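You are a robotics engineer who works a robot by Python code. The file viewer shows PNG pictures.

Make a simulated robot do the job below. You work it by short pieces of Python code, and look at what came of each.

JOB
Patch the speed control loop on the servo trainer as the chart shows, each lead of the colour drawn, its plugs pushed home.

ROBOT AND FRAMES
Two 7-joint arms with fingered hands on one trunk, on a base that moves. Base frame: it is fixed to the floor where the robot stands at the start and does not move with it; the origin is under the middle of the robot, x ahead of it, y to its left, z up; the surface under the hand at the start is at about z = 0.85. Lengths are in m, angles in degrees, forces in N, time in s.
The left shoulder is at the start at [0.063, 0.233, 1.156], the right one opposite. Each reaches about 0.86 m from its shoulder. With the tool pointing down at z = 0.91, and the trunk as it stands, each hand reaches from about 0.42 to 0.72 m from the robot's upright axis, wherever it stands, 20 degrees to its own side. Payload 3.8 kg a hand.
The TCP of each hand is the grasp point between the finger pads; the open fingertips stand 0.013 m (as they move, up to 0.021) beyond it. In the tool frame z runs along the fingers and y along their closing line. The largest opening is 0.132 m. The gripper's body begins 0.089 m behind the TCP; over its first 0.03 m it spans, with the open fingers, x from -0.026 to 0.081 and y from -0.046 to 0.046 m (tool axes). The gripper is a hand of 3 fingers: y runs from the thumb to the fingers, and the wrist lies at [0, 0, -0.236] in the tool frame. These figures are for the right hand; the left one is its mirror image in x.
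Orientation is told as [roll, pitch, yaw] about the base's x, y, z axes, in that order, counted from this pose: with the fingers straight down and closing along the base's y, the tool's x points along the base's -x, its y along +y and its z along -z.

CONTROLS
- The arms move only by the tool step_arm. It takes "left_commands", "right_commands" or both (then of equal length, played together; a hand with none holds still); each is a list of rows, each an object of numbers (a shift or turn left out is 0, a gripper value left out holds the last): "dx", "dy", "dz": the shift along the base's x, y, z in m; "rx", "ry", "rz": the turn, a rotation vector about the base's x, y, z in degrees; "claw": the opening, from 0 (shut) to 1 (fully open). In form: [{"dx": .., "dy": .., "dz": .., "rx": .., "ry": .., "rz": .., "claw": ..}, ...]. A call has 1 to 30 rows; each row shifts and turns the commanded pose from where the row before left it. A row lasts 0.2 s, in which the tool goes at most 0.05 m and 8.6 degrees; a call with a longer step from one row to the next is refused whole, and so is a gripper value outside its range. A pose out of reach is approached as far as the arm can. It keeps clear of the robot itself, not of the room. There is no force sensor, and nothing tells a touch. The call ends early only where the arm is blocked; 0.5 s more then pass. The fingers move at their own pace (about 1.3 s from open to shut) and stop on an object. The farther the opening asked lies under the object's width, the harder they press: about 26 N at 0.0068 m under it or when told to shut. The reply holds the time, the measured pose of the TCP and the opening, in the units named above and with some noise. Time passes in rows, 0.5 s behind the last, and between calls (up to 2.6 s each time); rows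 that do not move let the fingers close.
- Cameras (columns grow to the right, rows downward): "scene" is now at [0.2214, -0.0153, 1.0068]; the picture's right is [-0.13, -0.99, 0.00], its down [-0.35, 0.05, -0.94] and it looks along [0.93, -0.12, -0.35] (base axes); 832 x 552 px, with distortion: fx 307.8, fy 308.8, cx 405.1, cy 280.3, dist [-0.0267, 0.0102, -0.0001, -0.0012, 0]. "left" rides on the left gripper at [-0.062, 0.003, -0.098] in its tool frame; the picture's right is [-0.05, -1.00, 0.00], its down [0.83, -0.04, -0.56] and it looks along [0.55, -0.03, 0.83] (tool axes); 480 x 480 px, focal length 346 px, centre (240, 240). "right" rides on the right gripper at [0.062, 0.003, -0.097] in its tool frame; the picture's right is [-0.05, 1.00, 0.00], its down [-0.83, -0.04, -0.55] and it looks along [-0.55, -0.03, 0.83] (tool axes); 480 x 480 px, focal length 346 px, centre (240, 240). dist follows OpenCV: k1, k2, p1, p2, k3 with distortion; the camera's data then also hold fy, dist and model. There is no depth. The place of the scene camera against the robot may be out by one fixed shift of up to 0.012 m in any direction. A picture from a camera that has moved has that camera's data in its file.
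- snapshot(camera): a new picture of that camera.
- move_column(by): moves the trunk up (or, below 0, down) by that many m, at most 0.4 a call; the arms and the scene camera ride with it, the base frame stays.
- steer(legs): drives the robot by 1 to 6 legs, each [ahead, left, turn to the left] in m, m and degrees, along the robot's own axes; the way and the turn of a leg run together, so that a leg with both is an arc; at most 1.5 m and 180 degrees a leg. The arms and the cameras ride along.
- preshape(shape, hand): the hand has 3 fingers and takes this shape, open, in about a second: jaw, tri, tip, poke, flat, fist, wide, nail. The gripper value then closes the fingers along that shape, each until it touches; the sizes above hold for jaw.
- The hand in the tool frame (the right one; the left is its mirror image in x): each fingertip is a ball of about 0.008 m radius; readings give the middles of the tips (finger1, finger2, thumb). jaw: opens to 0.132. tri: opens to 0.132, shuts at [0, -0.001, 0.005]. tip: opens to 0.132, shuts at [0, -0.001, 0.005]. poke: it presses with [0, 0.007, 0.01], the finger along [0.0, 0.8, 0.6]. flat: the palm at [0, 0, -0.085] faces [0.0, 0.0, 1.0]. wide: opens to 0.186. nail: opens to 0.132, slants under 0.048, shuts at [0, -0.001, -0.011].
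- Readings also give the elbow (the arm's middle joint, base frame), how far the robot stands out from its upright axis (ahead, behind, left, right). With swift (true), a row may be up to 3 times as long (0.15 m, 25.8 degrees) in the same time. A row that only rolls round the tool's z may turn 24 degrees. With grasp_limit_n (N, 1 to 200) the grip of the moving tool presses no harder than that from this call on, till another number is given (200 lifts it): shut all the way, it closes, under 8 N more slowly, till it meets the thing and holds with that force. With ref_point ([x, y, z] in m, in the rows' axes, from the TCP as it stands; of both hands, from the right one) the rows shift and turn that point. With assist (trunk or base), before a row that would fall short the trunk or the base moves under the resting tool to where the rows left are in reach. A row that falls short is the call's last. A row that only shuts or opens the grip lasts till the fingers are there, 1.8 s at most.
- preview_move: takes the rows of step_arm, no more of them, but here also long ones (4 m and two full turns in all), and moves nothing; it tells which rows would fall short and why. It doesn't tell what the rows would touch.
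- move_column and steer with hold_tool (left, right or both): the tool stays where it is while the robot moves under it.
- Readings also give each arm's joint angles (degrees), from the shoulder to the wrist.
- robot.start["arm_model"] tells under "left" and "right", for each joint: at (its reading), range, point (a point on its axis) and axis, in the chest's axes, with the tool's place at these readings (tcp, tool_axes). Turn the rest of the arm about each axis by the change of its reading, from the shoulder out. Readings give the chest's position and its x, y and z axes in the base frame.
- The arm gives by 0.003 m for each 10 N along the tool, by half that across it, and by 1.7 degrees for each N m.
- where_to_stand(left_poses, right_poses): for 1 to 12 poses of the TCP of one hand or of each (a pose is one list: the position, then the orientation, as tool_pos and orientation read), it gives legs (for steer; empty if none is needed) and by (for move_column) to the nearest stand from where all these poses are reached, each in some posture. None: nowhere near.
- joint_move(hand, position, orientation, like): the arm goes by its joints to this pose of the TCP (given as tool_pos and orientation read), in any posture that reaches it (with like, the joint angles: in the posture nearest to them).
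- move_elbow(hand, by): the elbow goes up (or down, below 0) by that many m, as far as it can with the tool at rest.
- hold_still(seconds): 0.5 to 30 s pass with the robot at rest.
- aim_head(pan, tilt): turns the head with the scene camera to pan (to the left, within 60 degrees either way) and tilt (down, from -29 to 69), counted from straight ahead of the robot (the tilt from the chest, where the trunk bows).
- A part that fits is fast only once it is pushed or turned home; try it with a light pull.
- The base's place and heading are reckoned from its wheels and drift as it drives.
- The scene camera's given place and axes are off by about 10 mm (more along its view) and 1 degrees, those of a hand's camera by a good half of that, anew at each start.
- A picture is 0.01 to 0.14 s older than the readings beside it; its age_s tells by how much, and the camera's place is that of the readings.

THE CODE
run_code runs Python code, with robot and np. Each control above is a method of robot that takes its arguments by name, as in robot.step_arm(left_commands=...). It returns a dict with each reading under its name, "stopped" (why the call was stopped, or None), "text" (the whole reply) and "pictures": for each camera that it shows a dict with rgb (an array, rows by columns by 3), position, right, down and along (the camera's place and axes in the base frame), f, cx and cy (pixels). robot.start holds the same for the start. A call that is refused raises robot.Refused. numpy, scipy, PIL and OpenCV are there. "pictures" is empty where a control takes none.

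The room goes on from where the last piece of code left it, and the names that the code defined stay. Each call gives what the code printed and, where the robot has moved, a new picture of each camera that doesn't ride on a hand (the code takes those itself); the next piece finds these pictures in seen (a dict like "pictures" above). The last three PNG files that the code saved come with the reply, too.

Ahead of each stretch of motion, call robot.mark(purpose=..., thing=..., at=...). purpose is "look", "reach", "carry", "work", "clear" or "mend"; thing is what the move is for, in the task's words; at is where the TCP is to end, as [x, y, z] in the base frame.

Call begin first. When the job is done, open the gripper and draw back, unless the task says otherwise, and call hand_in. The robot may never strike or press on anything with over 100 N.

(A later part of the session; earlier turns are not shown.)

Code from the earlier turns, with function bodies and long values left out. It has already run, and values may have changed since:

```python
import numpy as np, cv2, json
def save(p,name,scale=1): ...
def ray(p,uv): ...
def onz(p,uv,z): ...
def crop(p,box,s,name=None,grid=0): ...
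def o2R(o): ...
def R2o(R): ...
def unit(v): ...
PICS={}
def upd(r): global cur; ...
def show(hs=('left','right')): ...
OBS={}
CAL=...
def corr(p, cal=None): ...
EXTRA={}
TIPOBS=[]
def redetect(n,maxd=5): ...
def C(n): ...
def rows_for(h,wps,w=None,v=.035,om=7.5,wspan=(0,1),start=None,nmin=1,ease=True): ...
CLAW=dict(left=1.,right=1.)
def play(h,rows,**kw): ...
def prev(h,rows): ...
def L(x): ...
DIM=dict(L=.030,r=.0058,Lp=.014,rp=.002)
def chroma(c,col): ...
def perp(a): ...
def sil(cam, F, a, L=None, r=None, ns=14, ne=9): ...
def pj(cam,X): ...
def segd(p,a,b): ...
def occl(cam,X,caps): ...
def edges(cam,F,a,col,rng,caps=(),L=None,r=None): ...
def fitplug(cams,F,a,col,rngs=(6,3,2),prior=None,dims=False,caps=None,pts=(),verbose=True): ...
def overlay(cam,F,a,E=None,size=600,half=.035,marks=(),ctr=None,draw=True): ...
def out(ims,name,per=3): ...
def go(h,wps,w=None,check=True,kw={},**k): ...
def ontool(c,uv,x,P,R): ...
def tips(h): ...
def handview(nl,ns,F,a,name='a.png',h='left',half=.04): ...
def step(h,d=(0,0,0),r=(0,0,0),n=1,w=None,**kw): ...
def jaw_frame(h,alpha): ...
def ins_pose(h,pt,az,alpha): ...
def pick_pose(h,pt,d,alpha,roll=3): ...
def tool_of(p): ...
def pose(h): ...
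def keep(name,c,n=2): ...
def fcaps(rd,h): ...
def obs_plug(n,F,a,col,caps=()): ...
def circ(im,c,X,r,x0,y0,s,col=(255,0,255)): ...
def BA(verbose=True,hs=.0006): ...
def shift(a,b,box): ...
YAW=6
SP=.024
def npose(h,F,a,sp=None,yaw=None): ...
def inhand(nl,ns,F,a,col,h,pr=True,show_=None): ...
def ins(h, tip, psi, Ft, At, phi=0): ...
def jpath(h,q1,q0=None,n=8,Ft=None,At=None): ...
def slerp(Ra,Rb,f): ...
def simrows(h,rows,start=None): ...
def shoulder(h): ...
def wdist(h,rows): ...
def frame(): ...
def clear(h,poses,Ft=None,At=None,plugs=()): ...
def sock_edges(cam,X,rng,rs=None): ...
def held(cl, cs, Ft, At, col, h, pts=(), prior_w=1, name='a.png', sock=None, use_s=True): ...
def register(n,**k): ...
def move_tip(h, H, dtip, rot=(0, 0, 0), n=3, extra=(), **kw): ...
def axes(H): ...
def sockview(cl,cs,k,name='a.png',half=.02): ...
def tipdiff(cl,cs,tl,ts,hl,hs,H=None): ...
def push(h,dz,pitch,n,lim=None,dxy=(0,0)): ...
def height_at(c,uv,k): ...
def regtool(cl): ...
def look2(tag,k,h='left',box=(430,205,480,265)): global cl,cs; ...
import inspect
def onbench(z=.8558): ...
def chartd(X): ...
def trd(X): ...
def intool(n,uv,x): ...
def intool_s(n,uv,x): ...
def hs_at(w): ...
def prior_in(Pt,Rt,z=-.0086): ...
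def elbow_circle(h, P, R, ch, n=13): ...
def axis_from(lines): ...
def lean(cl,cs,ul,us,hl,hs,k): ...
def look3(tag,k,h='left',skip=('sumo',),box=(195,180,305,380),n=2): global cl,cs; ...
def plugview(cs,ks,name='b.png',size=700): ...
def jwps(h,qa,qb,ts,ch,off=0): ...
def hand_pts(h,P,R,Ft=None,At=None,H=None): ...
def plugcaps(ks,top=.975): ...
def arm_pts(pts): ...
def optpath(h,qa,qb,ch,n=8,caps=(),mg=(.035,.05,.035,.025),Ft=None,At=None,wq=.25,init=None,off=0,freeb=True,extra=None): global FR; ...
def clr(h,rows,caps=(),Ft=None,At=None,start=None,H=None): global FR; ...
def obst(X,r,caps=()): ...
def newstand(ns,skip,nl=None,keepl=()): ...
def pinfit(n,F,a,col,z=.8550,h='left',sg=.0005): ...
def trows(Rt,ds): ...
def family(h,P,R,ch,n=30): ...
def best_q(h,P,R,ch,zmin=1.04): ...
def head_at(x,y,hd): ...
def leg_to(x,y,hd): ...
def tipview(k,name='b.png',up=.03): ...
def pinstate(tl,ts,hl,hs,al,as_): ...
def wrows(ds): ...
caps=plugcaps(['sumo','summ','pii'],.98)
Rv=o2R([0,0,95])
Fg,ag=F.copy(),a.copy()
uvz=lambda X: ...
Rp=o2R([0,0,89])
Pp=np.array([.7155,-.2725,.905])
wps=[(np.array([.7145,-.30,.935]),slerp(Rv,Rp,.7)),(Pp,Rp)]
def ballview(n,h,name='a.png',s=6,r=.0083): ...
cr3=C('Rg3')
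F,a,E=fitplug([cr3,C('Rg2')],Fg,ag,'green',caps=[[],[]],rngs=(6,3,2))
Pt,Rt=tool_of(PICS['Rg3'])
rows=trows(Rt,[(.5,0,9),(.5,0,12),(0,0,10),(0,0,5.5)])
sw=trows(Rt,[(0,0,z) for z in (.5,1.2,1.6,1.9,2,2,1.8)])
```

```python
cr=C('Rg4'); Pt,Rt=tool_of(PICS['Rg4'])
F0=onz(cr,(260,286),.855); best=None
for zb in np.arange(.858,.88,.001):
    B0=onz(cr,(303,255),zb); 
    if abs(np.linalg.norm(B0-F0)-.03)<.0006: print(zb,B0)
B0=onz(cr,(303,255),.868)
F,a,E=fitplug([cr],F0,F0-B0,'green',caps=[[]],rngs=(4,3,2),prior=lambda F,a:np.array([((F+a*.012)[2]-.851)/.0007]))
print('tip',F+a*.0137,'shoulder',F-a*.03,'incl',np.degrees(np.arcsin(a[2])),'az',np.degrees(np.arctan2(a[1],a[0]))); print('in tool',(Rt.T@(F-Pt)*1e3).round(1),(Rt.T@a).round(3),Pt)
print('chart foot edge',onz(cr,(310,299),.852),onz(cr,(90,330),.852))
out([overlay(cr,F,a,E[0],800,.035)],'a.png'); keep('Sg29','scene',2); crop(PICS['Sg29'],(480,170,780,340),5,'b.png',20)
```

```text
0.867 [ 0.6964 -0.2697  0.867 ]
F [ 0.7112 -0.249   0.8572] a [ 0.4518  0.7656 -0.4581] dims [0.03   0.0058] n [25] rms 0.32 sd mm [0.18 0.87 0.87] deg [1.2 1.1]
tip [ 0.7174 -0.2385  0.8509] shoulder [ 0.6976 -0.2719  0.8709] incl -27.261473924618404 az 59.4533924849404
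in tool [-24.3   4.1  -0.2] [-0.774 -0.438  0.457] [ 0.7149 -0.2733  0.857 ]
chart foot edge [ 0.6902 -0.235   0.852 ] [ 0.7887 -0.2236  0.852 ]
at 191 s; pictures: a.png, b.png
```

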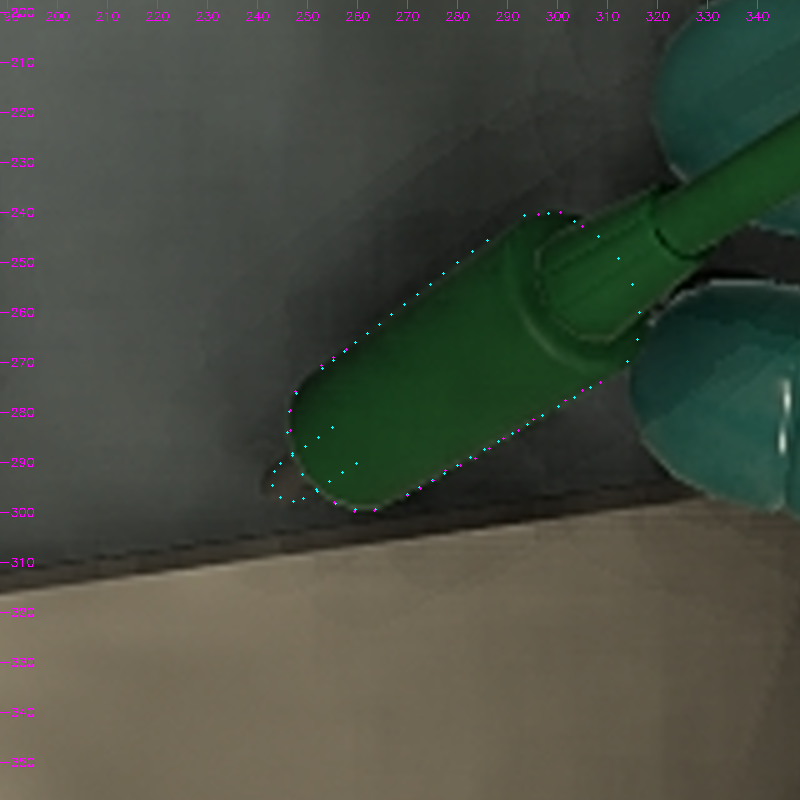

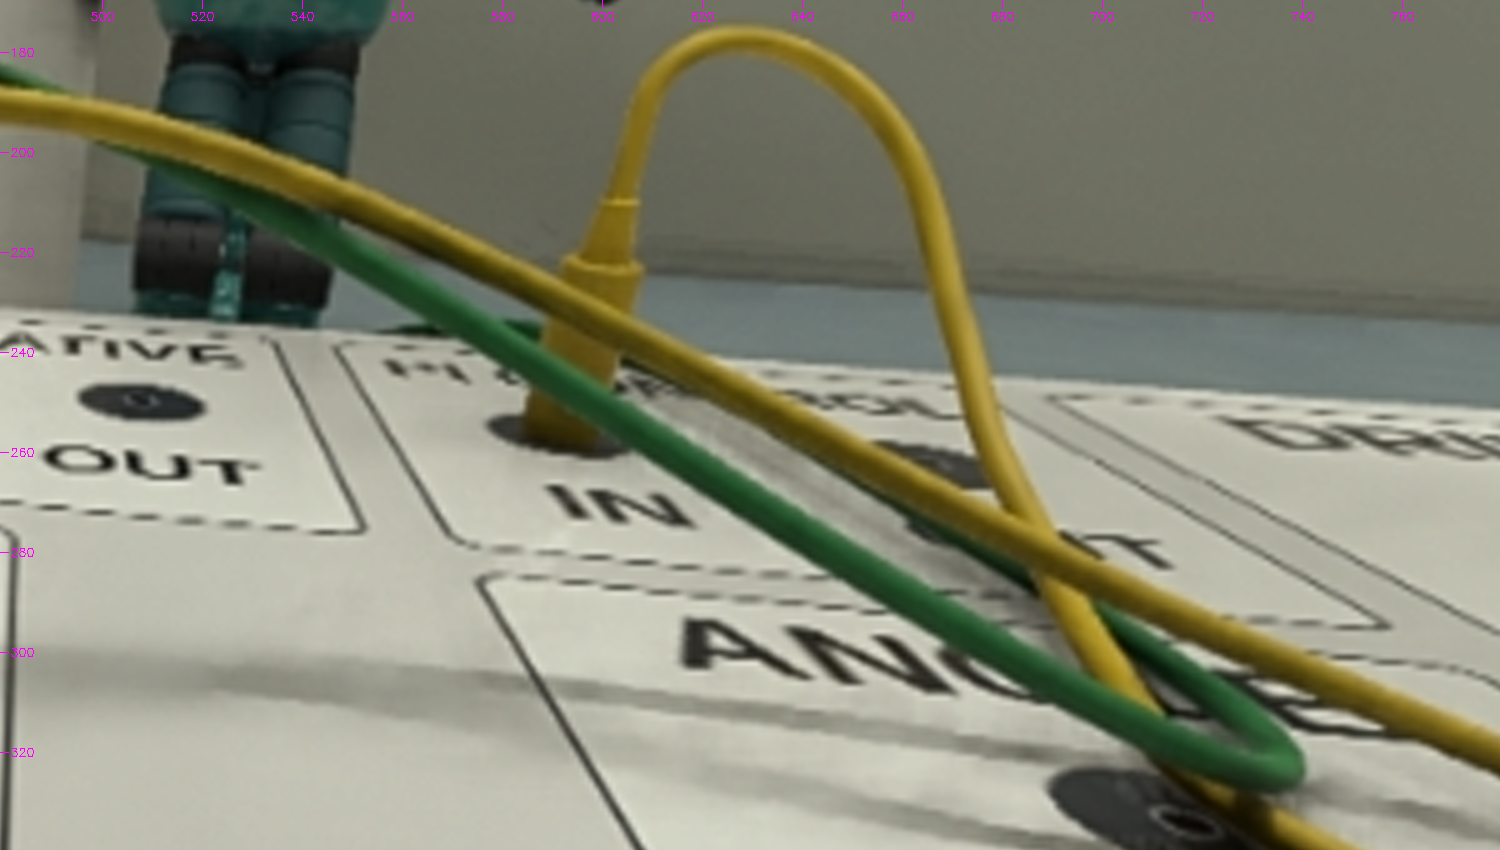

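```python
print('w49 k2',intool('Rg4',(431,207),.021),intool('Rg4',(69,254.5),.0105),'k1 thumb',intool('Rg4',(-12,335),.012))
WT=[.006,.021,.049,.063,.082,.132]
TIP=np.array([[10.5,-13],[19,-13],[32,-12],[39,-7],[48,3],[74,5]]); K2=np.array([[31.5,-19],[39.5,-19],[52,-19],[54.5,-19.5],[55,-19.6],[70,-19]]); K1=np.array([[52,-46],[57.5,-47],[66,-49],[66,-50],[60,-49],[62,-52]])
def hs_at(w):
    g=lambda A:np.array([np.interp(w,WT,A[:,i]) for i in(0,1)])*1e-3
    t,k2,k1=g(TIP),g(K2),g(K1); b=np.array([.034,-.085]); H=[]
    for x,sg,r in((.012,1,.0095),(-.012,1,.0095),(0,-1,.0105)):
        for dx in(-.002,.002):
            for p,rr in((k2,r),(k1,r+.002),((k1+k2)/2,r),((t+k2)/2,r-.001),((k1+b)/2,r+.001)): H.append((x+dx,sg*p[0],p[1],rr))
        H.append((x,sg*t[0],t[1],.0085)); H.append((x,sg*(t[0]-.003*(w<.06)),t[1]+.007,.003))
    return np.r_[np.array(H),[[0,.02,-.112,.027],[0,-.02,-.112,.027],[0,0,-.165,.031],[0,0,-.2,.033],[0,0,-.236,.038],[-.066,0,-.105,.018]]]
HN=hs_at(.022); FR=frame()
def obst(X,r,caps=()):
    o,ex,ey=FR; u,v=(X-o)@ex,(X-o)@ey; z=X[:,2]
    def box(d): return np.linalg.norm(np.maximum(d,0),axis=1)+np.minimum(d.max(1),0)
    dt=box(np.c_[np.abs(u-.051)-.124,np.abs(v+.205)-.25,z-(o[2]-.0005)])-r
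    db=box(np.c_[-.125-u,z-.8493])-r
    dc=box(np.c_[-((u-.202)*.866-(z-.85)*.5),np.abs(v-.051)-.21,z-1.115,u-.37])-r
    dp=np.full(len(X),1.)
    for A_,B_,rr in caps:
        t=np.clip((X-A_)@(B_-A_)/((B_-A_)@(B_-A_)+1e-12),0,1); dp=np.minimum(dp,np.linalg.norm(X-A_-t[:,None]*(B_-A_),axis=1)-r-rr)
    return np.array([dt,db,dc,dp])
for xy in((.715,-.2733),(.715,-.28),(.718,-.285),(.71,-.278)):
  for w in(.049,.035,.022):
    print(xy,w,[(yw,tuple((obst(*hand_pts('right',np.r_[xy,.861],o2R([0,0,yw]),H=hs_at(w)))[[0,2]].min(1)*1e3).round().astype(int).tolist())) for yw in(89,78,70,62)])
```

```text
w49 k2 [ 21.   47.8 -24.7] [ 10.5 -50.4 -22.9] k1 thumb [ 12.  -54.7 -53. ]
(0.715, -0.2733) 0.049 [(89, (5, 15)), (78, (5, 6)), (70, (6, -1)), (62, (8, -8))]
(0.715, -0.2733) 0.035 [(89, (8, 15)), (78, (7, 6)), (70, (9, 0)), (62, (11, -5))]
(0.715, -0.2733) 0.022 [(89, (10, 14)), (78, (10, 7)), (70, (11, 3)), (62, (13, -3))]
(0.715, -0.28) 0.049 [(89, (5, 22)), (78, (5, 12)), (70, (6, 5)), (62, (8, -1))]
(0.715, -0.28) 0.035 [(89, (7, 21)), (78, (7, 12)), (70, (8, 7)), (62, (10, 2))]
(0.715, -0.28) 0.022 [(89, (10, 21)), (78, (10, 14)), (70, (11, 9)), (62, (13, 2))]
(0.718, -0.285) 0.049 [(89, (6, 26)), (78, (6, 16)), (70, (8, 10)), (62, (10, 4))]
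(0.718, -0.285) 0.035 [(89, (9, 26)), (78, (9, 17)), (70, (10, 12)), (62, (12, 5))]
(0.718, -0.285) 0.022 [(89, (12, 26)), (78, (12, 19)), (70, (13, 12)), (62, (15, 6))]
(0.71, -0.278) 0.049 [(89, (2, 20)), (78, (2, 12)), (70, (3, 6)), (62, (4, -1))]
(0.71, -0.278) 0.035 [(89, (3, 20)), (78, (3, 11)), (70, (4, 5)), (62, (6, 0))]
(0.71, -0.278) 0.022 [(89, (6, 19)), (78, (6, 12)), (70, (7, 7)), (62, (8, 3))]
at 191 s; pictures: none, as the robot has not moved
```

```python
print([(n,p['rd'].get(p['cam']+'_width'),p['rd'].get(p['cam']+'_shape')) for n,p in PICS.items() if p['cam']!='scene' and n in('L0','L1','L2','L3','R0','R1','Rg1','Rg2','Rg3','Rg4','Ly5','Lg2')])
out([crop(PICS['L0'],(0,140,480,400),3,None,20),crop(PICS['Rg2'],(0,140,480,400),3,None,20)],'a.png',per=1)
out([crop(PICS['Ly5'],(0,170,480,370),3,None,20),crop(PICS['Rg4'],(0,170,480,370),3,None,20)],'b.png',per=1)
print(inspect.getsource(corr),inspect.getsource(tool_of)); print(CAL['right'],CAL['left'],{n:list(OBS[n]) for n in OBS if n[0]=='R'})
```

```text
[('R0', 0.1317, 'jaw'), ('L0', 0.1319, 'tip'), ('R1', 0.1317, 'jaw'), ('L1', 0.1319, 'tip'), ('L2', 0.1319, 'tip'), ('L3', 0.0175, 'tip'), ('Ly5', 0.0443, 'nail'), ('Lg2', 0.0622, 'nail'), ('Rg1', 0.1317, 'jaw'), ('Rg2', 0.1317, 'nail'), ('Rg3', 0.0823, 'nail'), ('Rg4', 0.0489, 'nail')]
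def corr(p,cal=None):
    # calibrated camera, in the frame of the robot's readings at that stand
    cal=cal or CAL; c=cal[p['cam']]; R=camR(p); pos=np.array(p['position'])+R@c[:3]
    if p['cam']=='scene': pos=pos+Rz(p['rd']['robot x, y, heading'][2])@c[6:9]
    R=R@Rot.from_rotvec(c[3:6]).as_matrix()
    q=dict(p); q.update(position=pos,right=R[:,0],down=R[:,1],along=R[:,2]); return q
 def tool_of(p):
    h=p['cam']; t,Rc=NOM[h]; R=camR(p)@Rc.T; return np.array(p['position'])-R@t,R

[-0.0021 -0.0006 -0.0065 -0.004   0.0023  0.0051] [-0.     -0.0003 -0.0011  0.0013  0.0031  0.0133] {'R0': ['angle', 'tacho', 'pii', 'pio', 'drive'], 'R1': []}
at 191 s; pictures: a.png, b.png
```

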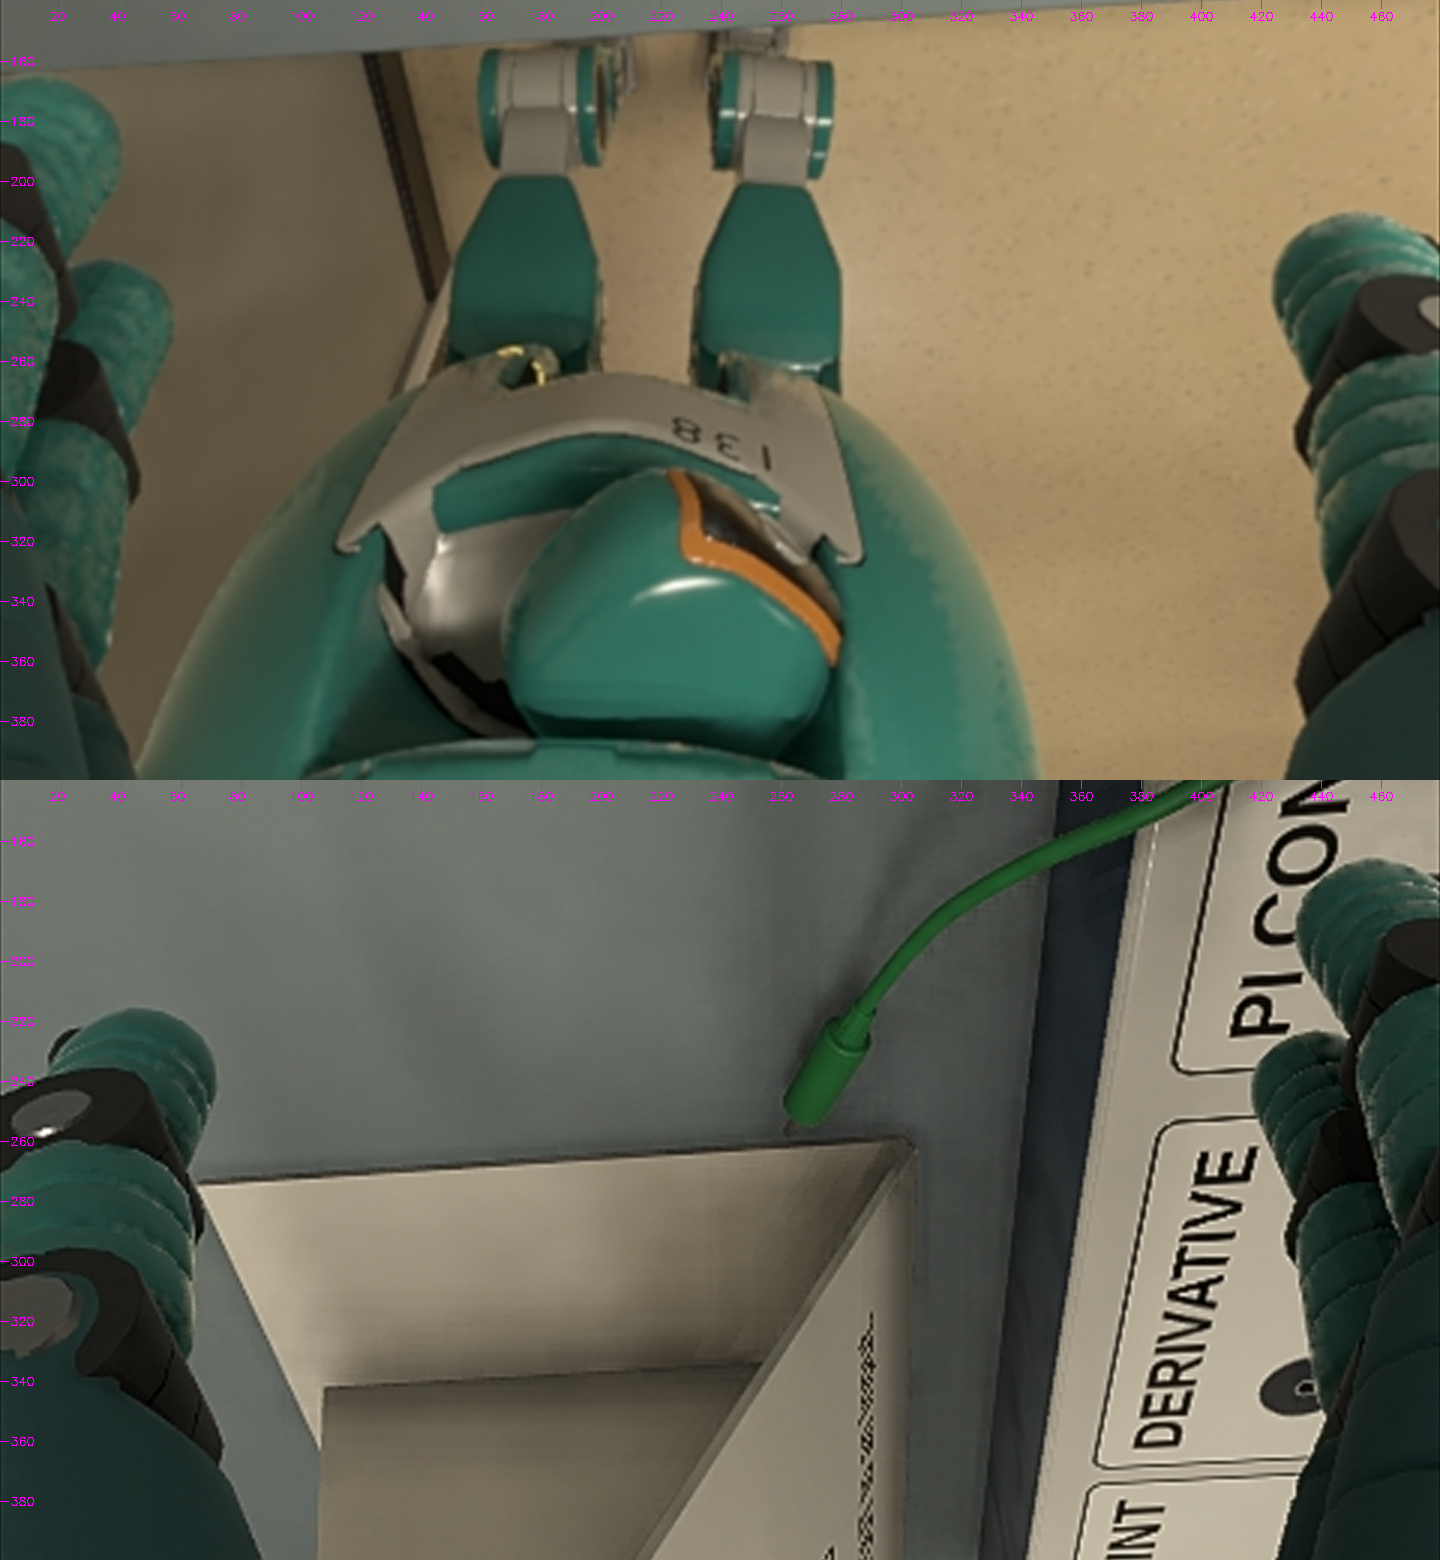

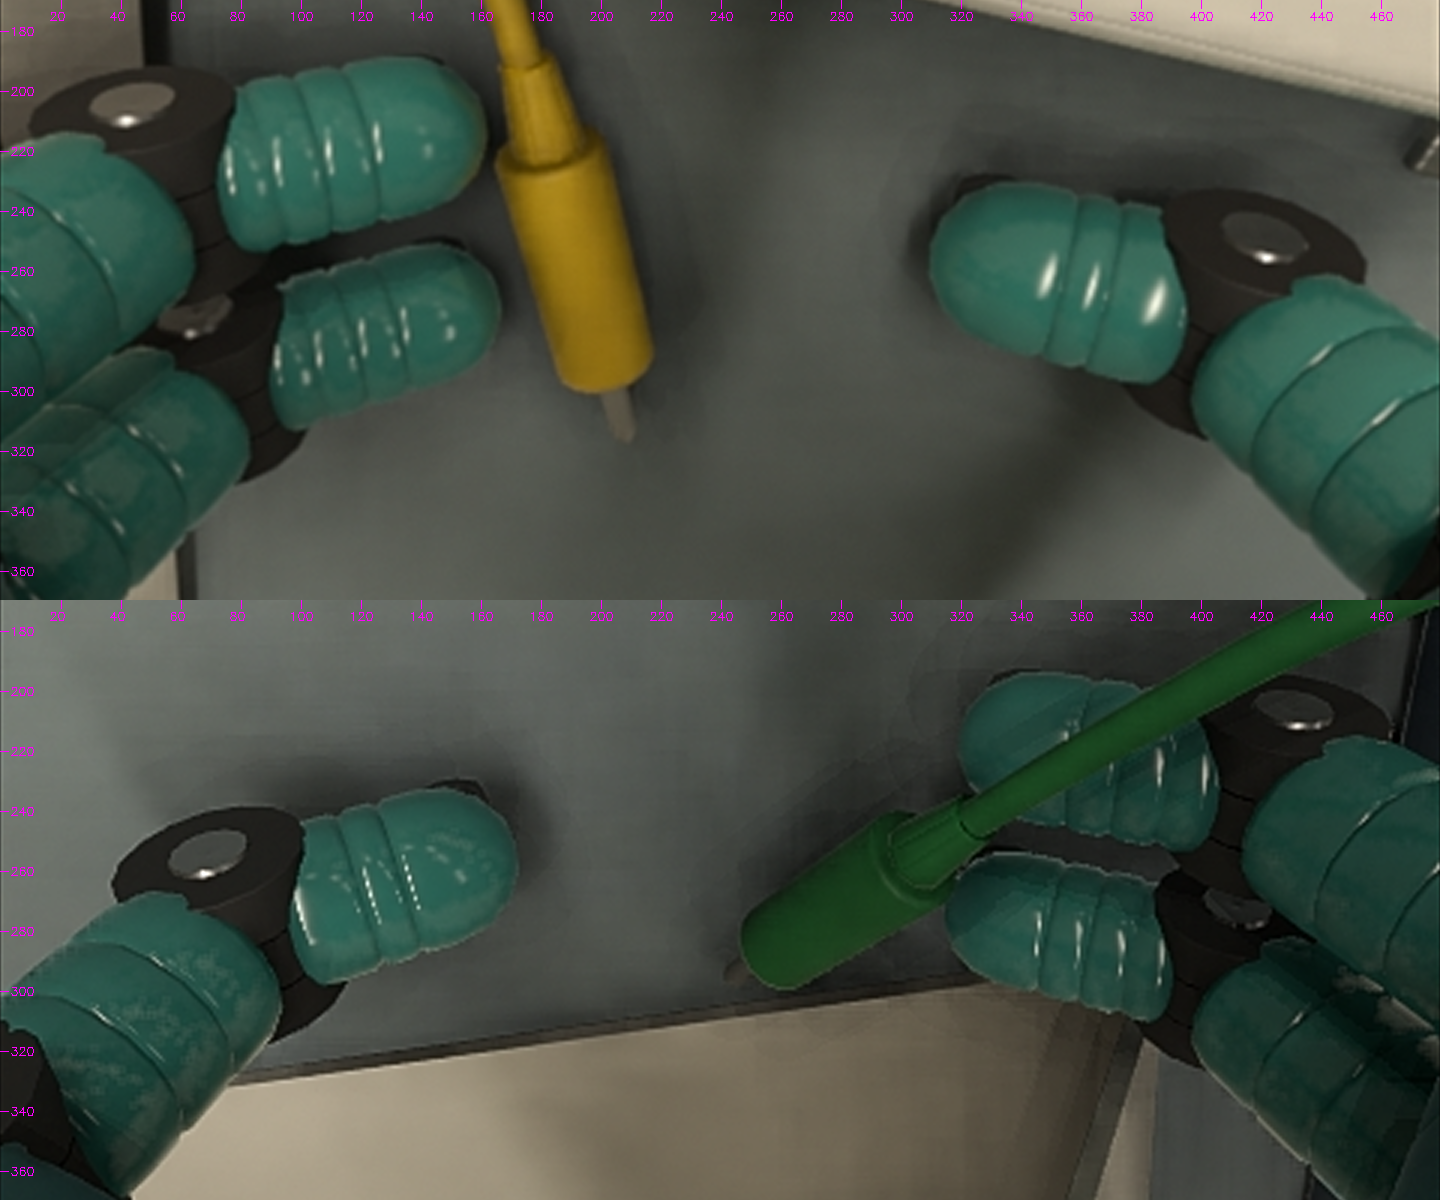

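```python
def tippx(n,h):
    c=C(n); c=corr(PICS[n]); Pt,Rt=tool_of(PICS[n]); return pj(c,np.array([Pt+Rt@np.array(t) for t in PICS[n]['rd'][h+'_fingertips']]))
nomR=[[.012,.074,.005],[-.012,.074,.005],[0,-.075,.004]]
c=corr(PICS['L0']); Pt_,Rt_=tool_of(PICS['L0']); pl=pj(c,np.array([Pt_+Rt_@(np.array(t)*[-1,1,1]) for t in nomR])); ul=np.array([[15.3,190.5],[35.2,248.8],[449.3,236]]); print(ul-pl)
ur=np.array([[455.2,189.2],[438.2,244.5],[47.7,239.5]])-(ul-pl)*[-1,1]*.94
for n in('R0','R1','Rg1','Rg2'):
    PICS[n]['rd']=dict(PICS[n]['rd']); PICS[n]['rd']['right_fingertips']=nomR
    for i in range(3): TIPOBS.append((n,i,ur[i]))
redetect('Rg2',8)
for k in list(OBS['Rg2']):
    if k!='setp': OBS['Rg2'].pop(k)
EXTRA['cfoot']=[('Lg1',np.array([283.,252])),('Lg2',np.array([285.,252])),('Rg2',np.array([304.5,261])),('Rg3',np.array([355.,230]))]
BA(); print(CAL['right'])
print('w49 k2',intool('Rg4',(431,207),.021),intool('Rg4',(69,254.5),.0105),'left w44',intool('Ly5',(44,204),-.021),intool('Ly5',(421.5,249),-.0105))
```

```text
[[ 4.2849  2.944 ]
 [ 2.7657  0.5364]
 [-0.2122  1.4204]]
cost 66.8 n 247
scene [-2.5  8.5  0.6 11.3 -9.6 -8.1  5.8 -0.7 -3.9] +- [0.9 4.3 1.7 0.6 1.2 0.6 0.8 1.1 4.5]
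left [-0.2 -0.2 -1.5  1.5  3.4 12.8] +- [0.3 0.3 0.4 1.3 1.4 1.3]
right [-2.2 -1.  -9.  -4.4 -1.1  4.8] +- [0.5 0.5 0.4 2.8 2.7 1.9]
stands {0: array([0., 0., 0.]), 1: array([ 2.4, -0.9,  0.5]), 2: array([ 1.9, -1.9, -0.6]), 3: array([ 2.4, -3.5, -3.4]), 4: array([1.8, 1. , 1.6])} z 0.8985 [0.0007 0.0005 0.0004]
{'y1F:L2': 0.4, 'y2F:S6': 0.4, 'tip0:L3': 1.8, 'tip1:L3': 1.1, 'tip2:L3': 1.0, 'tip0:L6': 2.9, 'tip1:L6': 2.0, 'tip2:L6': 1.5, 'tip1:R0': 0.4, 'tip1:R1': 0.4, 'tip1:Rg1': 0.4, 'tip1:Rg2': 0.4, 'stip2:S3': 1.9, 'stip0:S3': 1.2, 'stip1:S3': 0.8, 'stip2:S4': 0.9, 'stip0:S4': 0.7, 'stip1:S4': 0.8, 'stip1:S6': 1.0, 'stip2:S6': 0.5, 'stip1:S10': 1.4, 'stip2:S10': 0.5}
{'L1': array([-0.5, -0.2, -0.1]), 'L2': array([ 0.2,  0.5, -0.5]), 'L3': array([ 0.4,  0.2, -0.2]), 'L5': array([-0.6,  0.4,  0.5]), 'L6': array([ 0.6, -0.2,  0. ]), 'L9': array([-0.1,  0.2,  0.8]), 'Lg1': array([-0.5, -0.3, -0.1]), 'Lg2': array([-0.2, -0.4, -0.4]), 'Lg8': array([-0.5,  0.2,  0.2]), 'Ly12': array([ 0.4, -0.6, -0.1]), 'Rg3': array([ 0.5, -0.1, -0.2])}
y1F [0.5465 0.037  0.855 ] [0.0008 0.0006 0.0006]
y2F [0.5199 0.0399 0.8545] [0.0009 0.0008 0.0006]
y2B [0.5267 0.0687 0.8546] [0.0009 0.0007 0.0006]
cfoot [ 0.6608 -0.2429  0.8595] [0.0025 0.0057 0.0081]
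[-0.0022 -0.001  -0.009  -0.0044 -0.0011  0.0048]
w49 k2 [ 21.   49.1 -23.6] [ 10.5 -52.3 -22.4] left w44 [-21.   49.3 -21.7] [-10.5 -50.1 -21.1]
at 191 s; pictures: none, as the robot has not moved
```

```python
robot.mark(purpose='mend',thing='second plug of the green lead (finger out from under the lead)',at=[0.716,-0.276,0.876])
rows=[dict(dz=z*1e-3,dy=-.0006,rz=-1.8,claw=w/.132) for z,w in((2,.054),(2.5,.061),(3.5,.068),(4.5,.075))]+[dict(dz=.006,rz=-1.8,dy=-.0006)]
clr('right',rows,H=hs_at(.063))
r=play('right',rows); show(['right'])
keep('Rg5','right',2); save(PICS['Rg5'],'a.png',2)
```

```text
clear trainer/bench/chart/plugs
 [[   4    6    7    8   11]
 [   7    9   13   17   23]
 [  15   14   14   13   14]
 [1000 1000 1000 1000 1000]]
t 192.4 stopped None base [0.08, -0.3225, 14.2] chest [0.0978, -0.3198, 1.1385] head [4.9, 25.0]
right [0.7152, -0.2768, 0.8749] [0.0, 0.2, 79.9] w 0.0747 q [100.1, 34.4, -72.7, 54.4, -92.4, 87.4, 65.4] elb [0.5218, -0.5023, 1.1282] 
   tips [[0.0121, 0.0459, 0.0056], [-0.0123, 0.0458, 0.0046], [-0.0002, -0.0465, 0.0041]]
at 192 s; pictures: scene, a.png
```

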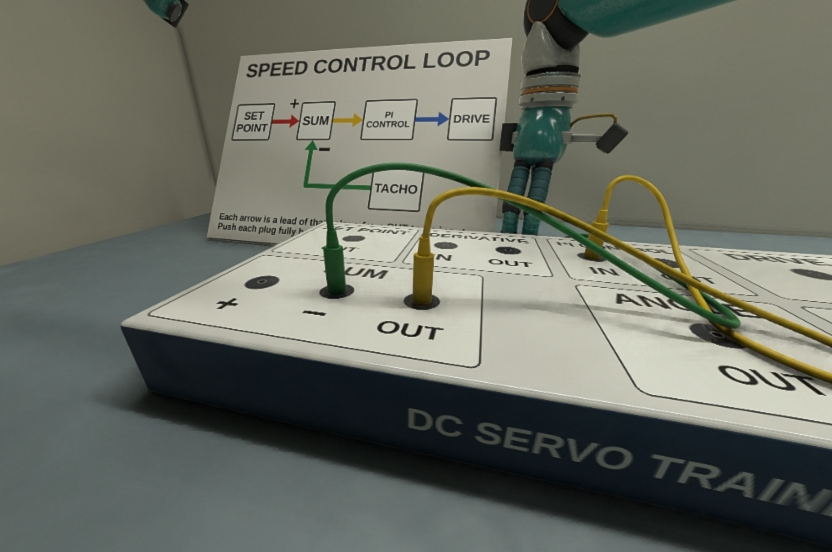

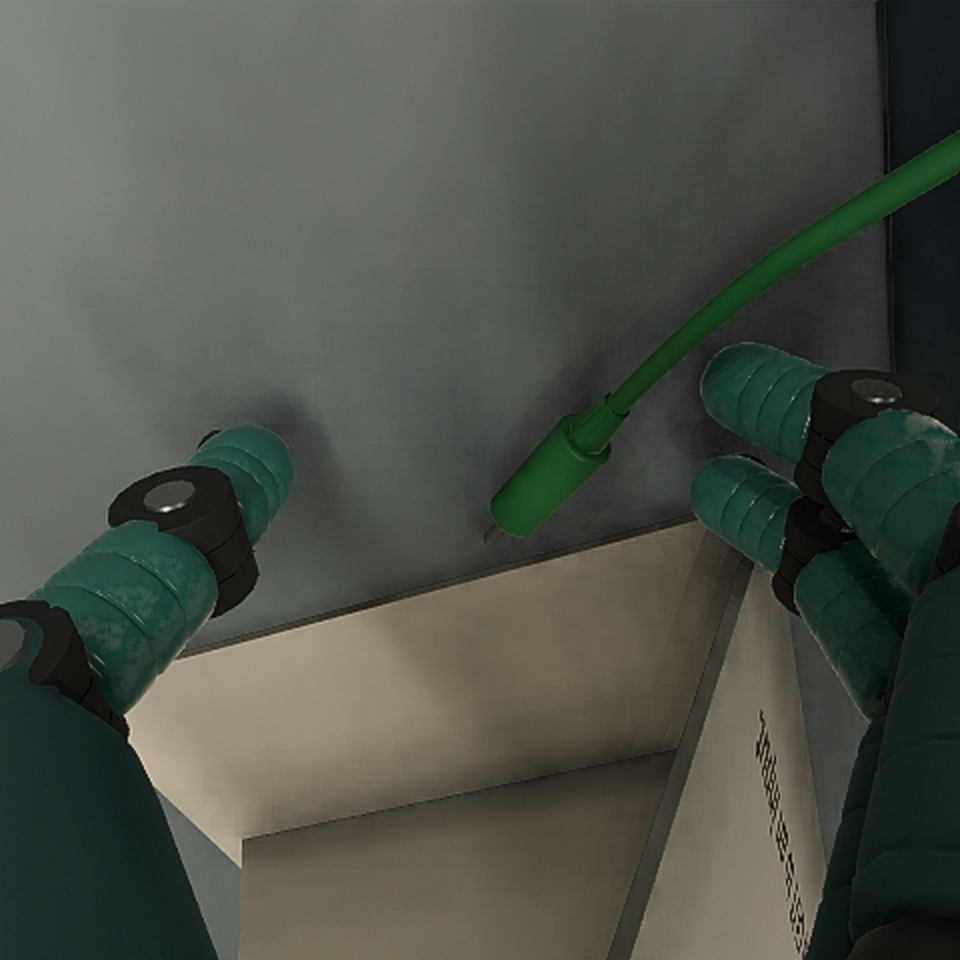

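```python
print(DIM); print(SP,YAW)
c=C('Rg5'); save(PICS['Rg5'],'a.png',2)
F0=np.array([.711,-.249,.856]); az=np.radians(57); el=np.radians(-22)
a0=np.array([np.cos(az)*np.cos(el),np.sin(az)*np.cos(el),np.sin(el)])
F2,a2,E=fitplug([c],F0,a0,'green',caps=[fcaps(PICS['Rg5']['rd'],'right')],prior=lambda F,a:np.array([((F+a*.0105)[2]-.8513)/.0005]),rngs=(8,4,2))
print(F2,a2,np.degrees(np.arctan2(a2[1],a2[0])),np.degrees(np.arcsin(a2[2])))
out([overlay(c,F2,a2,size=700,half=.05),overlay(c,F2,a2,size=700,half=.05,draw=False)],'b.png')
```

```text
{'L': 0.03, 'r': 0.0058, 'Lp': 0.0137, 'rp': 0.0017}
0.024 6
F [ 0.7163 -0.2503  0.8554] a [ 0.5914  0.7233 -0.3566] dims [0.03   0.0058] n [38] rms 0.16 sd mm [0.18 0.43 0.5 ] deg [0.6 1. ]
[ 0.7163 -0.2503  0.8554] [ 0.5914  0.7233 -0.3566] 50.728452930282444 -20.89201276011765
at 192 s; pictures: a.png, b.png
```

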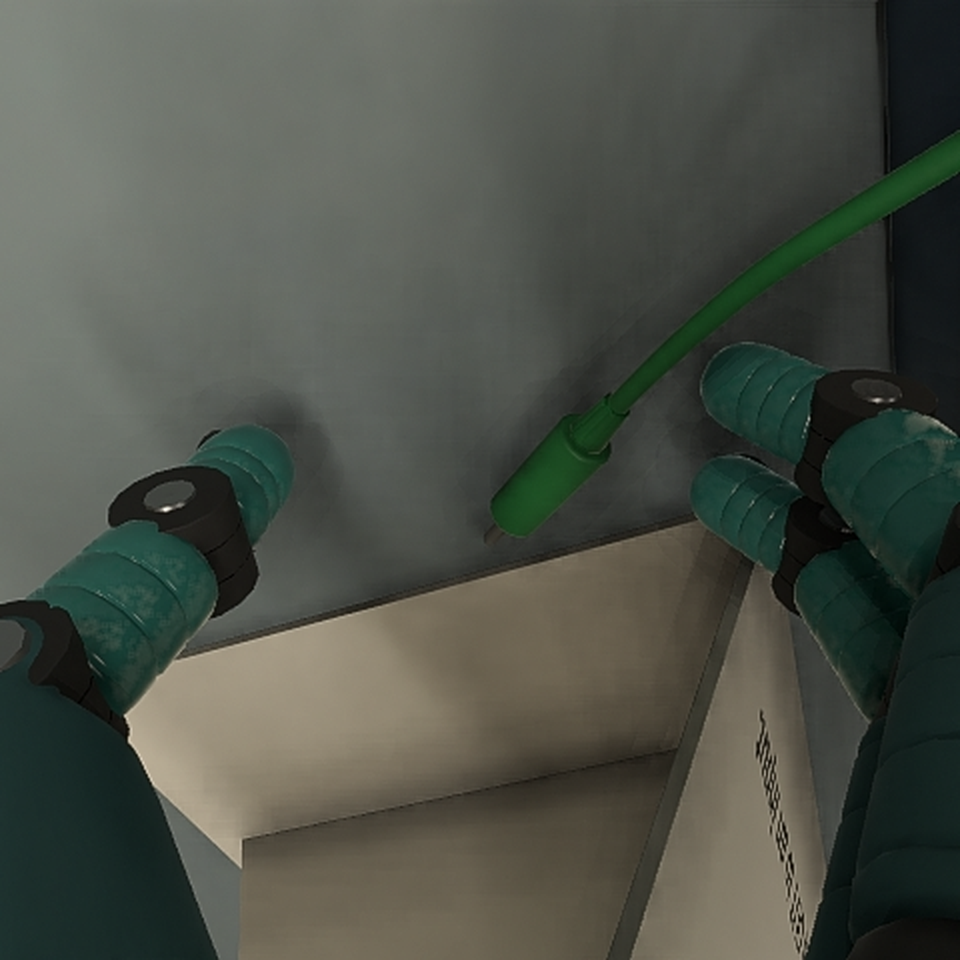

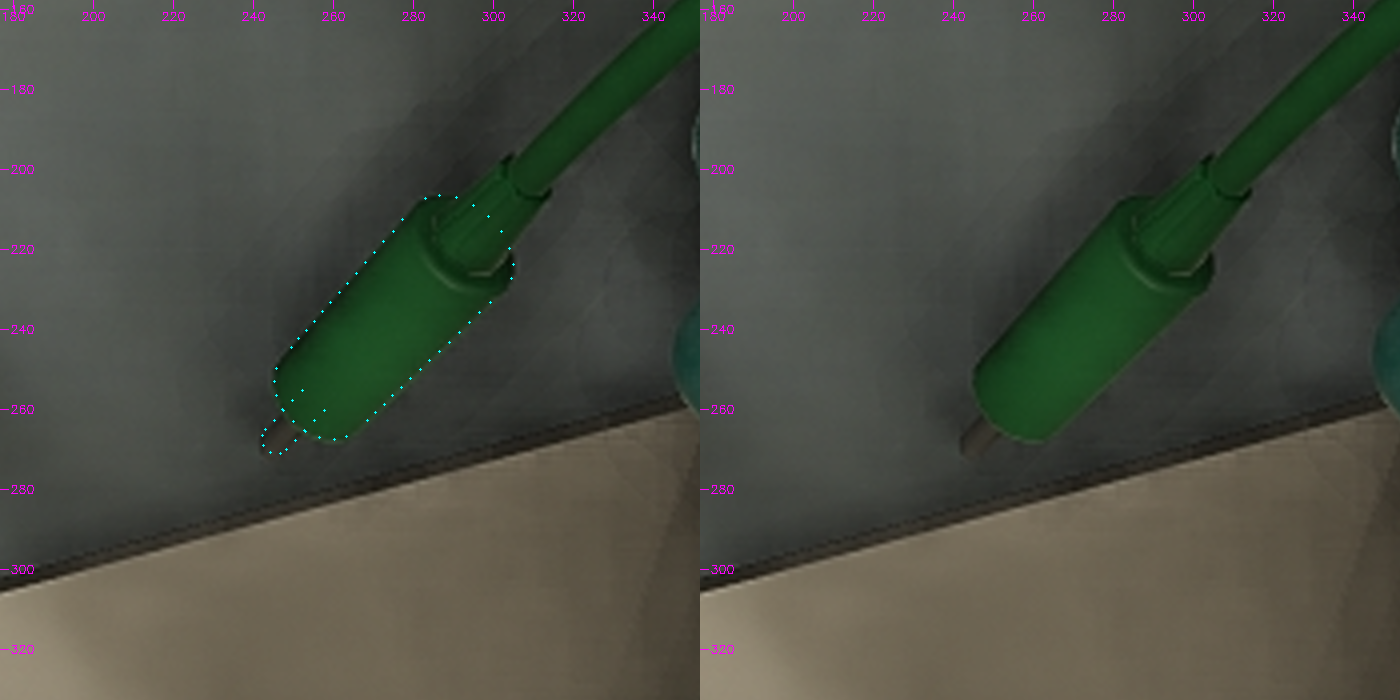

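```python
print(cur['right_fingertips'],CLAW)
P,R=pose('right'); print(P,R2o(R))
FR=frame()
for w in(.05,.035,.022,.008):
  for y in(-.272,-.275,-.278,-.281):
    o=[]
    for yaw in(62,66,70,74,78,82,86):
        o.append(obst(*hand_pts('right',np.array([.717,y,.858]),o2R([0,0,yaw]),H=hs_at(w)),()).min(1)[[0,2]])
    print(w,y,(np.array(o).T*1e3).round().astype(int).tolist())
for uv in[(100,326),(200,299),(300,274),(345,261)]: print(uv,onz(c,uv,.850))
```

```text
[[0.0121, 0.0459, 0.0056], [-0.0123, 0.0458, 0.0046], [-0.0002, -0.0465, 0.0041]] {'left': 0.16666666666666666, 'right': 0.5681818181818181}
[ 0.7154 -0.2753  0.8757] [-0.041   0.1688 79.9594]
0.05 -0.272 [[9, 7, 6, 5, 5, 5, 5], [-8, -6, -3, 1, 4, 8, 12]]
0.05 -0.275 [[9, 7, 6, 5, 5, 4, 4], [-5, -3, 0, 4, 7, 11, 15]]
0.05 -0.278 [[8, 7, 6, 5, 4, 4, 4], [-2, 0, 3, 7, 10, 14, 17]]
0.05 -0.281 [[8, 7, 5, 5, 4, 4, 4], [1, 3, 6, 10, 13, 17, 20]]
0.035 -0.272 [[12, 10, 9, 8, 8, 8, 8], [-5, -3, 0, 2, 5, 8, 11]]
0.035 -0.275 [[11, 10, 9, 8, 8, 7, 7], [-2, 0, 3, 5, 8, 11, 14]]
0.035 -0.278 [[11, 10, 9, 8, 7, 7, 7], [0, 3, 6, 8, 11, 14, 17]]
0.035 -0.281 [[11, 9, 8, 8, 7, 7, 7], [2, 6, 9, 11, 14, 17, 20]]
0.022 -0.272 [[14, 13, 12, 11, 11, 11, 11], [-6, -2, 1, 4, 7, 9, 12]]
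0.022 -0.275 [[14, 13, 12, 11, 11, 11, 11], [-3, 0, 3, 7, 10, 12, 15]]
0.022 -0.278 [[14, 13, 12, 11, 10, 10, 10], [0, 3, 6, 9, 13, 15, 18]]
0.022 -0.281 [[14, 12, 11, 11, 10, 10, 10], [3, 6, 9, 12, 16, 18, 21]]
0.008 -0.272 [[18, 17, 16, 16, 15, 15, 16], [-3, -1, 1, 4, 7, 10, 13]]
0.008 -0.275 [[18, 17, 16, 15, 15, 15, 15], [0, 2, 4, 7, 10, 13, 16]]
0.008 -0.278 [[18, 17, 16, 15, 15, 15, 15], [2, 5, 7, 10, 13, 16, 19]]
0.008 -0.281 [[17, 16, 15, 15, 15, 14, 15], [4, 8, 10, 13, 16, 18, 21]]
(100, 326) [ 0.8095 -0.2196  0.85  ]
(200, 299) [ 0.7508 -0.2261  0.85  ]
(300, 274) [ 0.6988 -0.2306  0.85  ]
(345, 261) [ 0.6771 -0.2335  0.85  ]
at 192 s; pictures: none, as the robot has not moved
```

```python
robot.mark(purpose='reach',thing="green lead's second plug",at=[.717,-.275,.860])
ws=[.069,.063,.056,.049,.042,.036]; zs=[.8735,.870,.8665,.8635,.8615,.860]; z0=P[2]; rows=[]
for w,z in zip(ws,zs):
    rows.append(dict(dx=.0003,dz=float(z-z0),rz=-.5,claw=w/.132)); z0=z
r=play('right',rows); show(['right']); print(cur['right_fingertips'])
keep('Rg6','right',1); save(PICS['Rg6'],'a.png',2)
```

```text
t 194.1 stopped None base [0.08, -0.3224, 14.2] chest [0.0978, -0.3197, 1.1385] head [4.9, 25.0]
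right [0.7174, -0.2758, 0.8599] [0.0, 0.3, 76.9] w 0.0393 q [99.0, 33.3, -73.1, 52.7, -93.0, 86.0, 67.4] elb [0.5193, -0.5003, 1.1191] 
   tips [[0.0122, 0.0281, -0.0109], [-0.0122, 0.0277, -0.0114], [-0.0001, -0.0313, -0.0119]]
[[0.0122, 0.0281, -0.0109], [-0.0122, 0.0277, -0.0114], [-0.0001, -0.0313, -0.0119]]
at 194 s; pictures: scene, a.png
```

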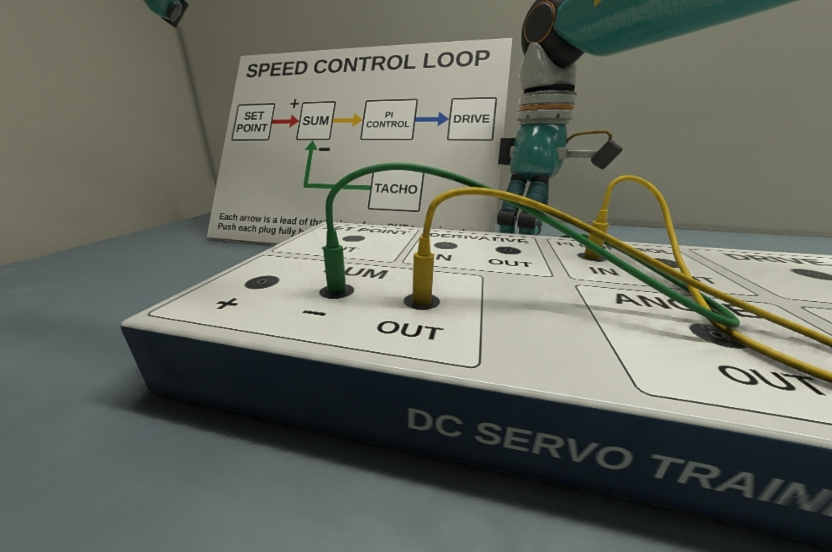

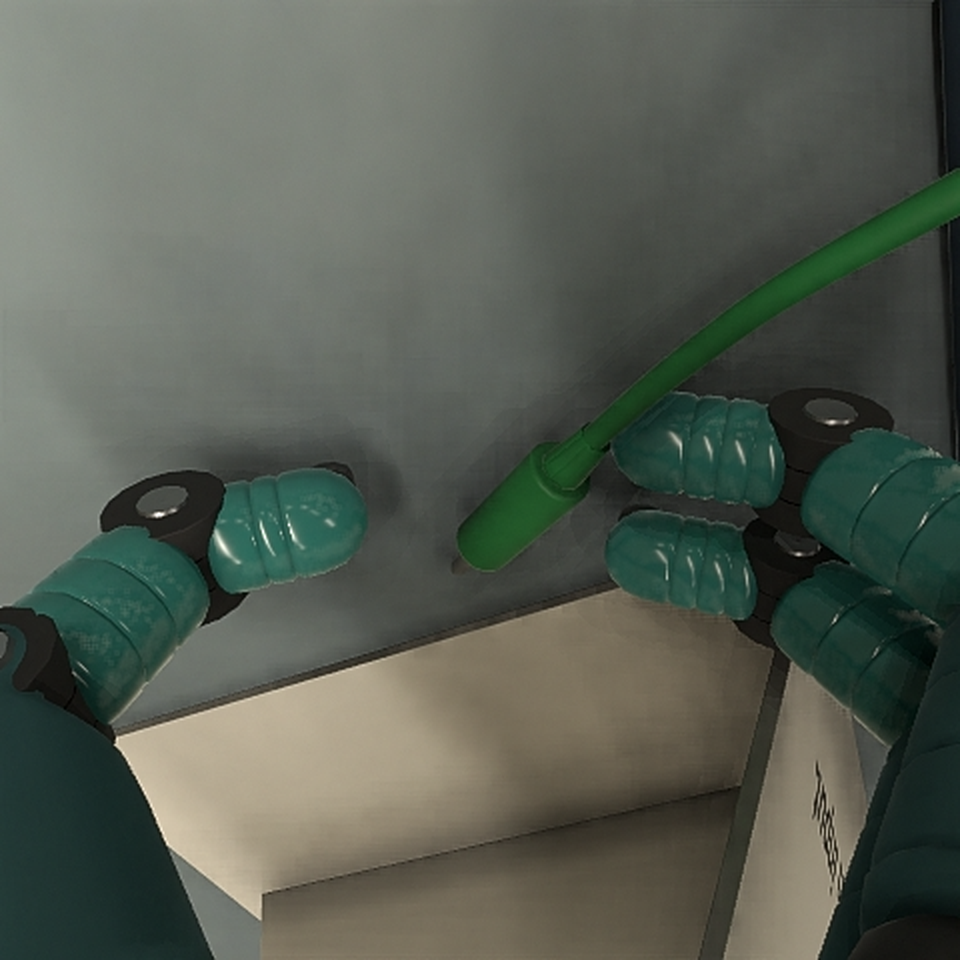

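```python
def infit(n,F,a,col,h,prior=None,draw=True):
    c=C(n); Pt,Rt=tool_of(PICS[n])
    F,a,E=fitplug([c],F,a,col,caps=[fcaps(PICS[n]['rd'],h)],prior=prior,rngs=(8,4,2))
    print('az %.1f el %.1f'%(np.degrees(np.arctan2(a[1],a[0])),np.degrees(np.arcsin(a[2]))),'in tool F',(Rt.T@(F-Pt)*1e3).round(1),'shoulder',(Rt.T@(F-a*.03-Pt)*1e3).round(1),'relief end',(Rt.T@(F-a*.04-Pt)*1e3).round(1),'a',(Rt.T@a).round(3))
    if draw: out([overlay(c,F,a,size=700,half=.045),overlay(c,F,a,size=700,half=.045,draw=False)],'b.png')
    return F,a,Pt,Rt
def guess(n,uF,uS,zF):
    c=C(n); F=onz(c,uF,zF); v=ray(c,uS); o=c['position']; b=(o-F)@v; d=b*b-((o-F)@(o-F)-.03**2); t=-b-np.sqrt(max(d,0)); return F,unit(F-(o+v*t))
tipon=lambda F,a:np.array([((F+a*.0105)[2]-.8513)/.0005])
F0,a0=guess('Rg6',(241,273),(279,237),.8555); print(F0,a0)
F2,a2,Pt,Rt=infit('Rg6',F0,a0,'green','right',tipon)
```

```text
[ 0.7262 -0.2558  0.8555] [ 0.6401  0.6728 -0.3711]
F [ 0.7257 -0.2573  0.8561] a [ 0.6323  0.6678 -0.3928] dims [0.03   0.0058] n [37] rms 0.20 sd mm [0.2  0.4  0.47] deg [0.6 0.7]
az 46.6 el -23.1 in tool F [-19.9  -3.2   3.9] shoulder [ 3.9 10.8 -7.8] relief end [ 11.8  15.4 -11.7] a [-0.793 -0.467  0.391]
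at 194 s; pictures: b.png
```

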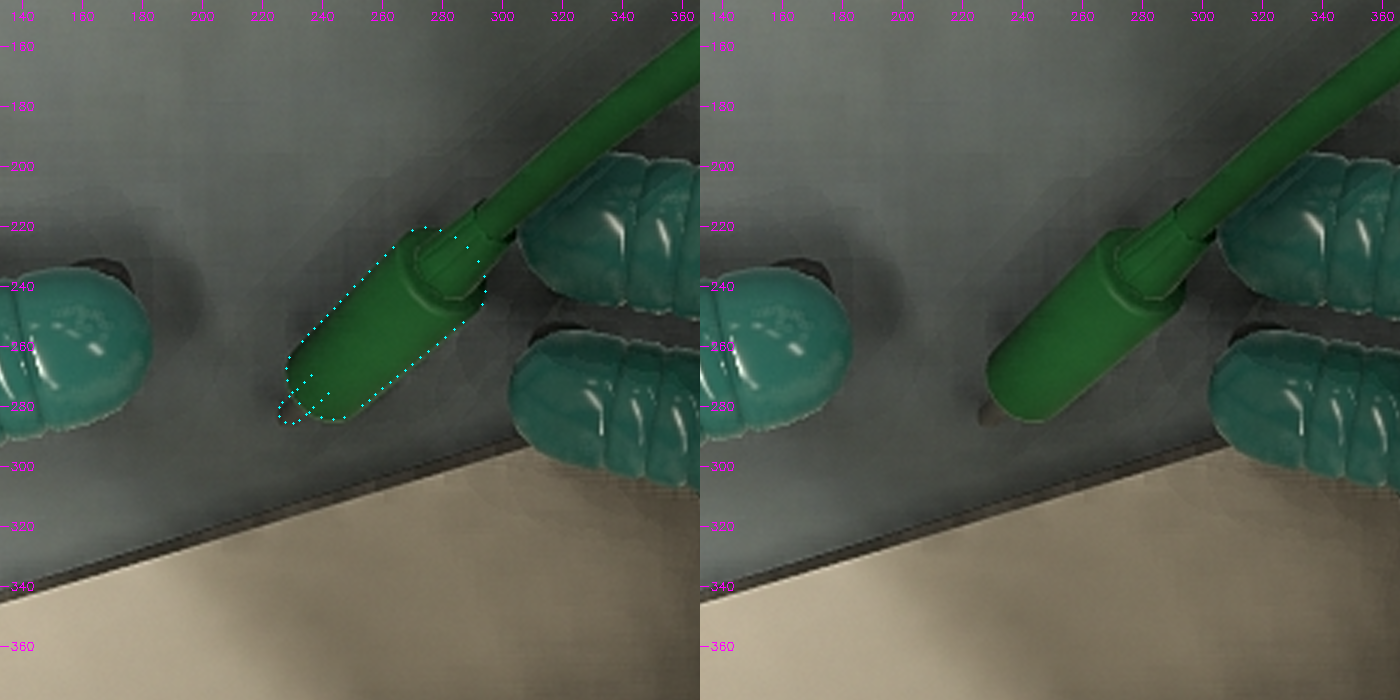

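```python
P,R=pose('right'); print(P)
Pg=np.array([.7225,-.2805,.8605]); Rg=o2R([0,0,63])
rows=rows_for('right',[(Pg,Rg)],w=.024,nmin=4,ease=False)
clr('right',rows,H=hs_at(.03)); prev('right',rows)
```

```text
[ 0.7181 -0.2759  0.86  ]
clear trainer/bench/chart/plugs
 [[  12   14   15   17]
 [  13   14   14   14]
 [   8    6    4    2]
 [1000 1000 1000 1000]]
4 rows: every row is in reach
right fingertips at the last pose, as now bent (base frame): [[0.693, -0.28, 0.871], [0.704, -0.258, 0.871], [0.747, -0.294, 0.872]]
at 194 s; pictures: scene
```

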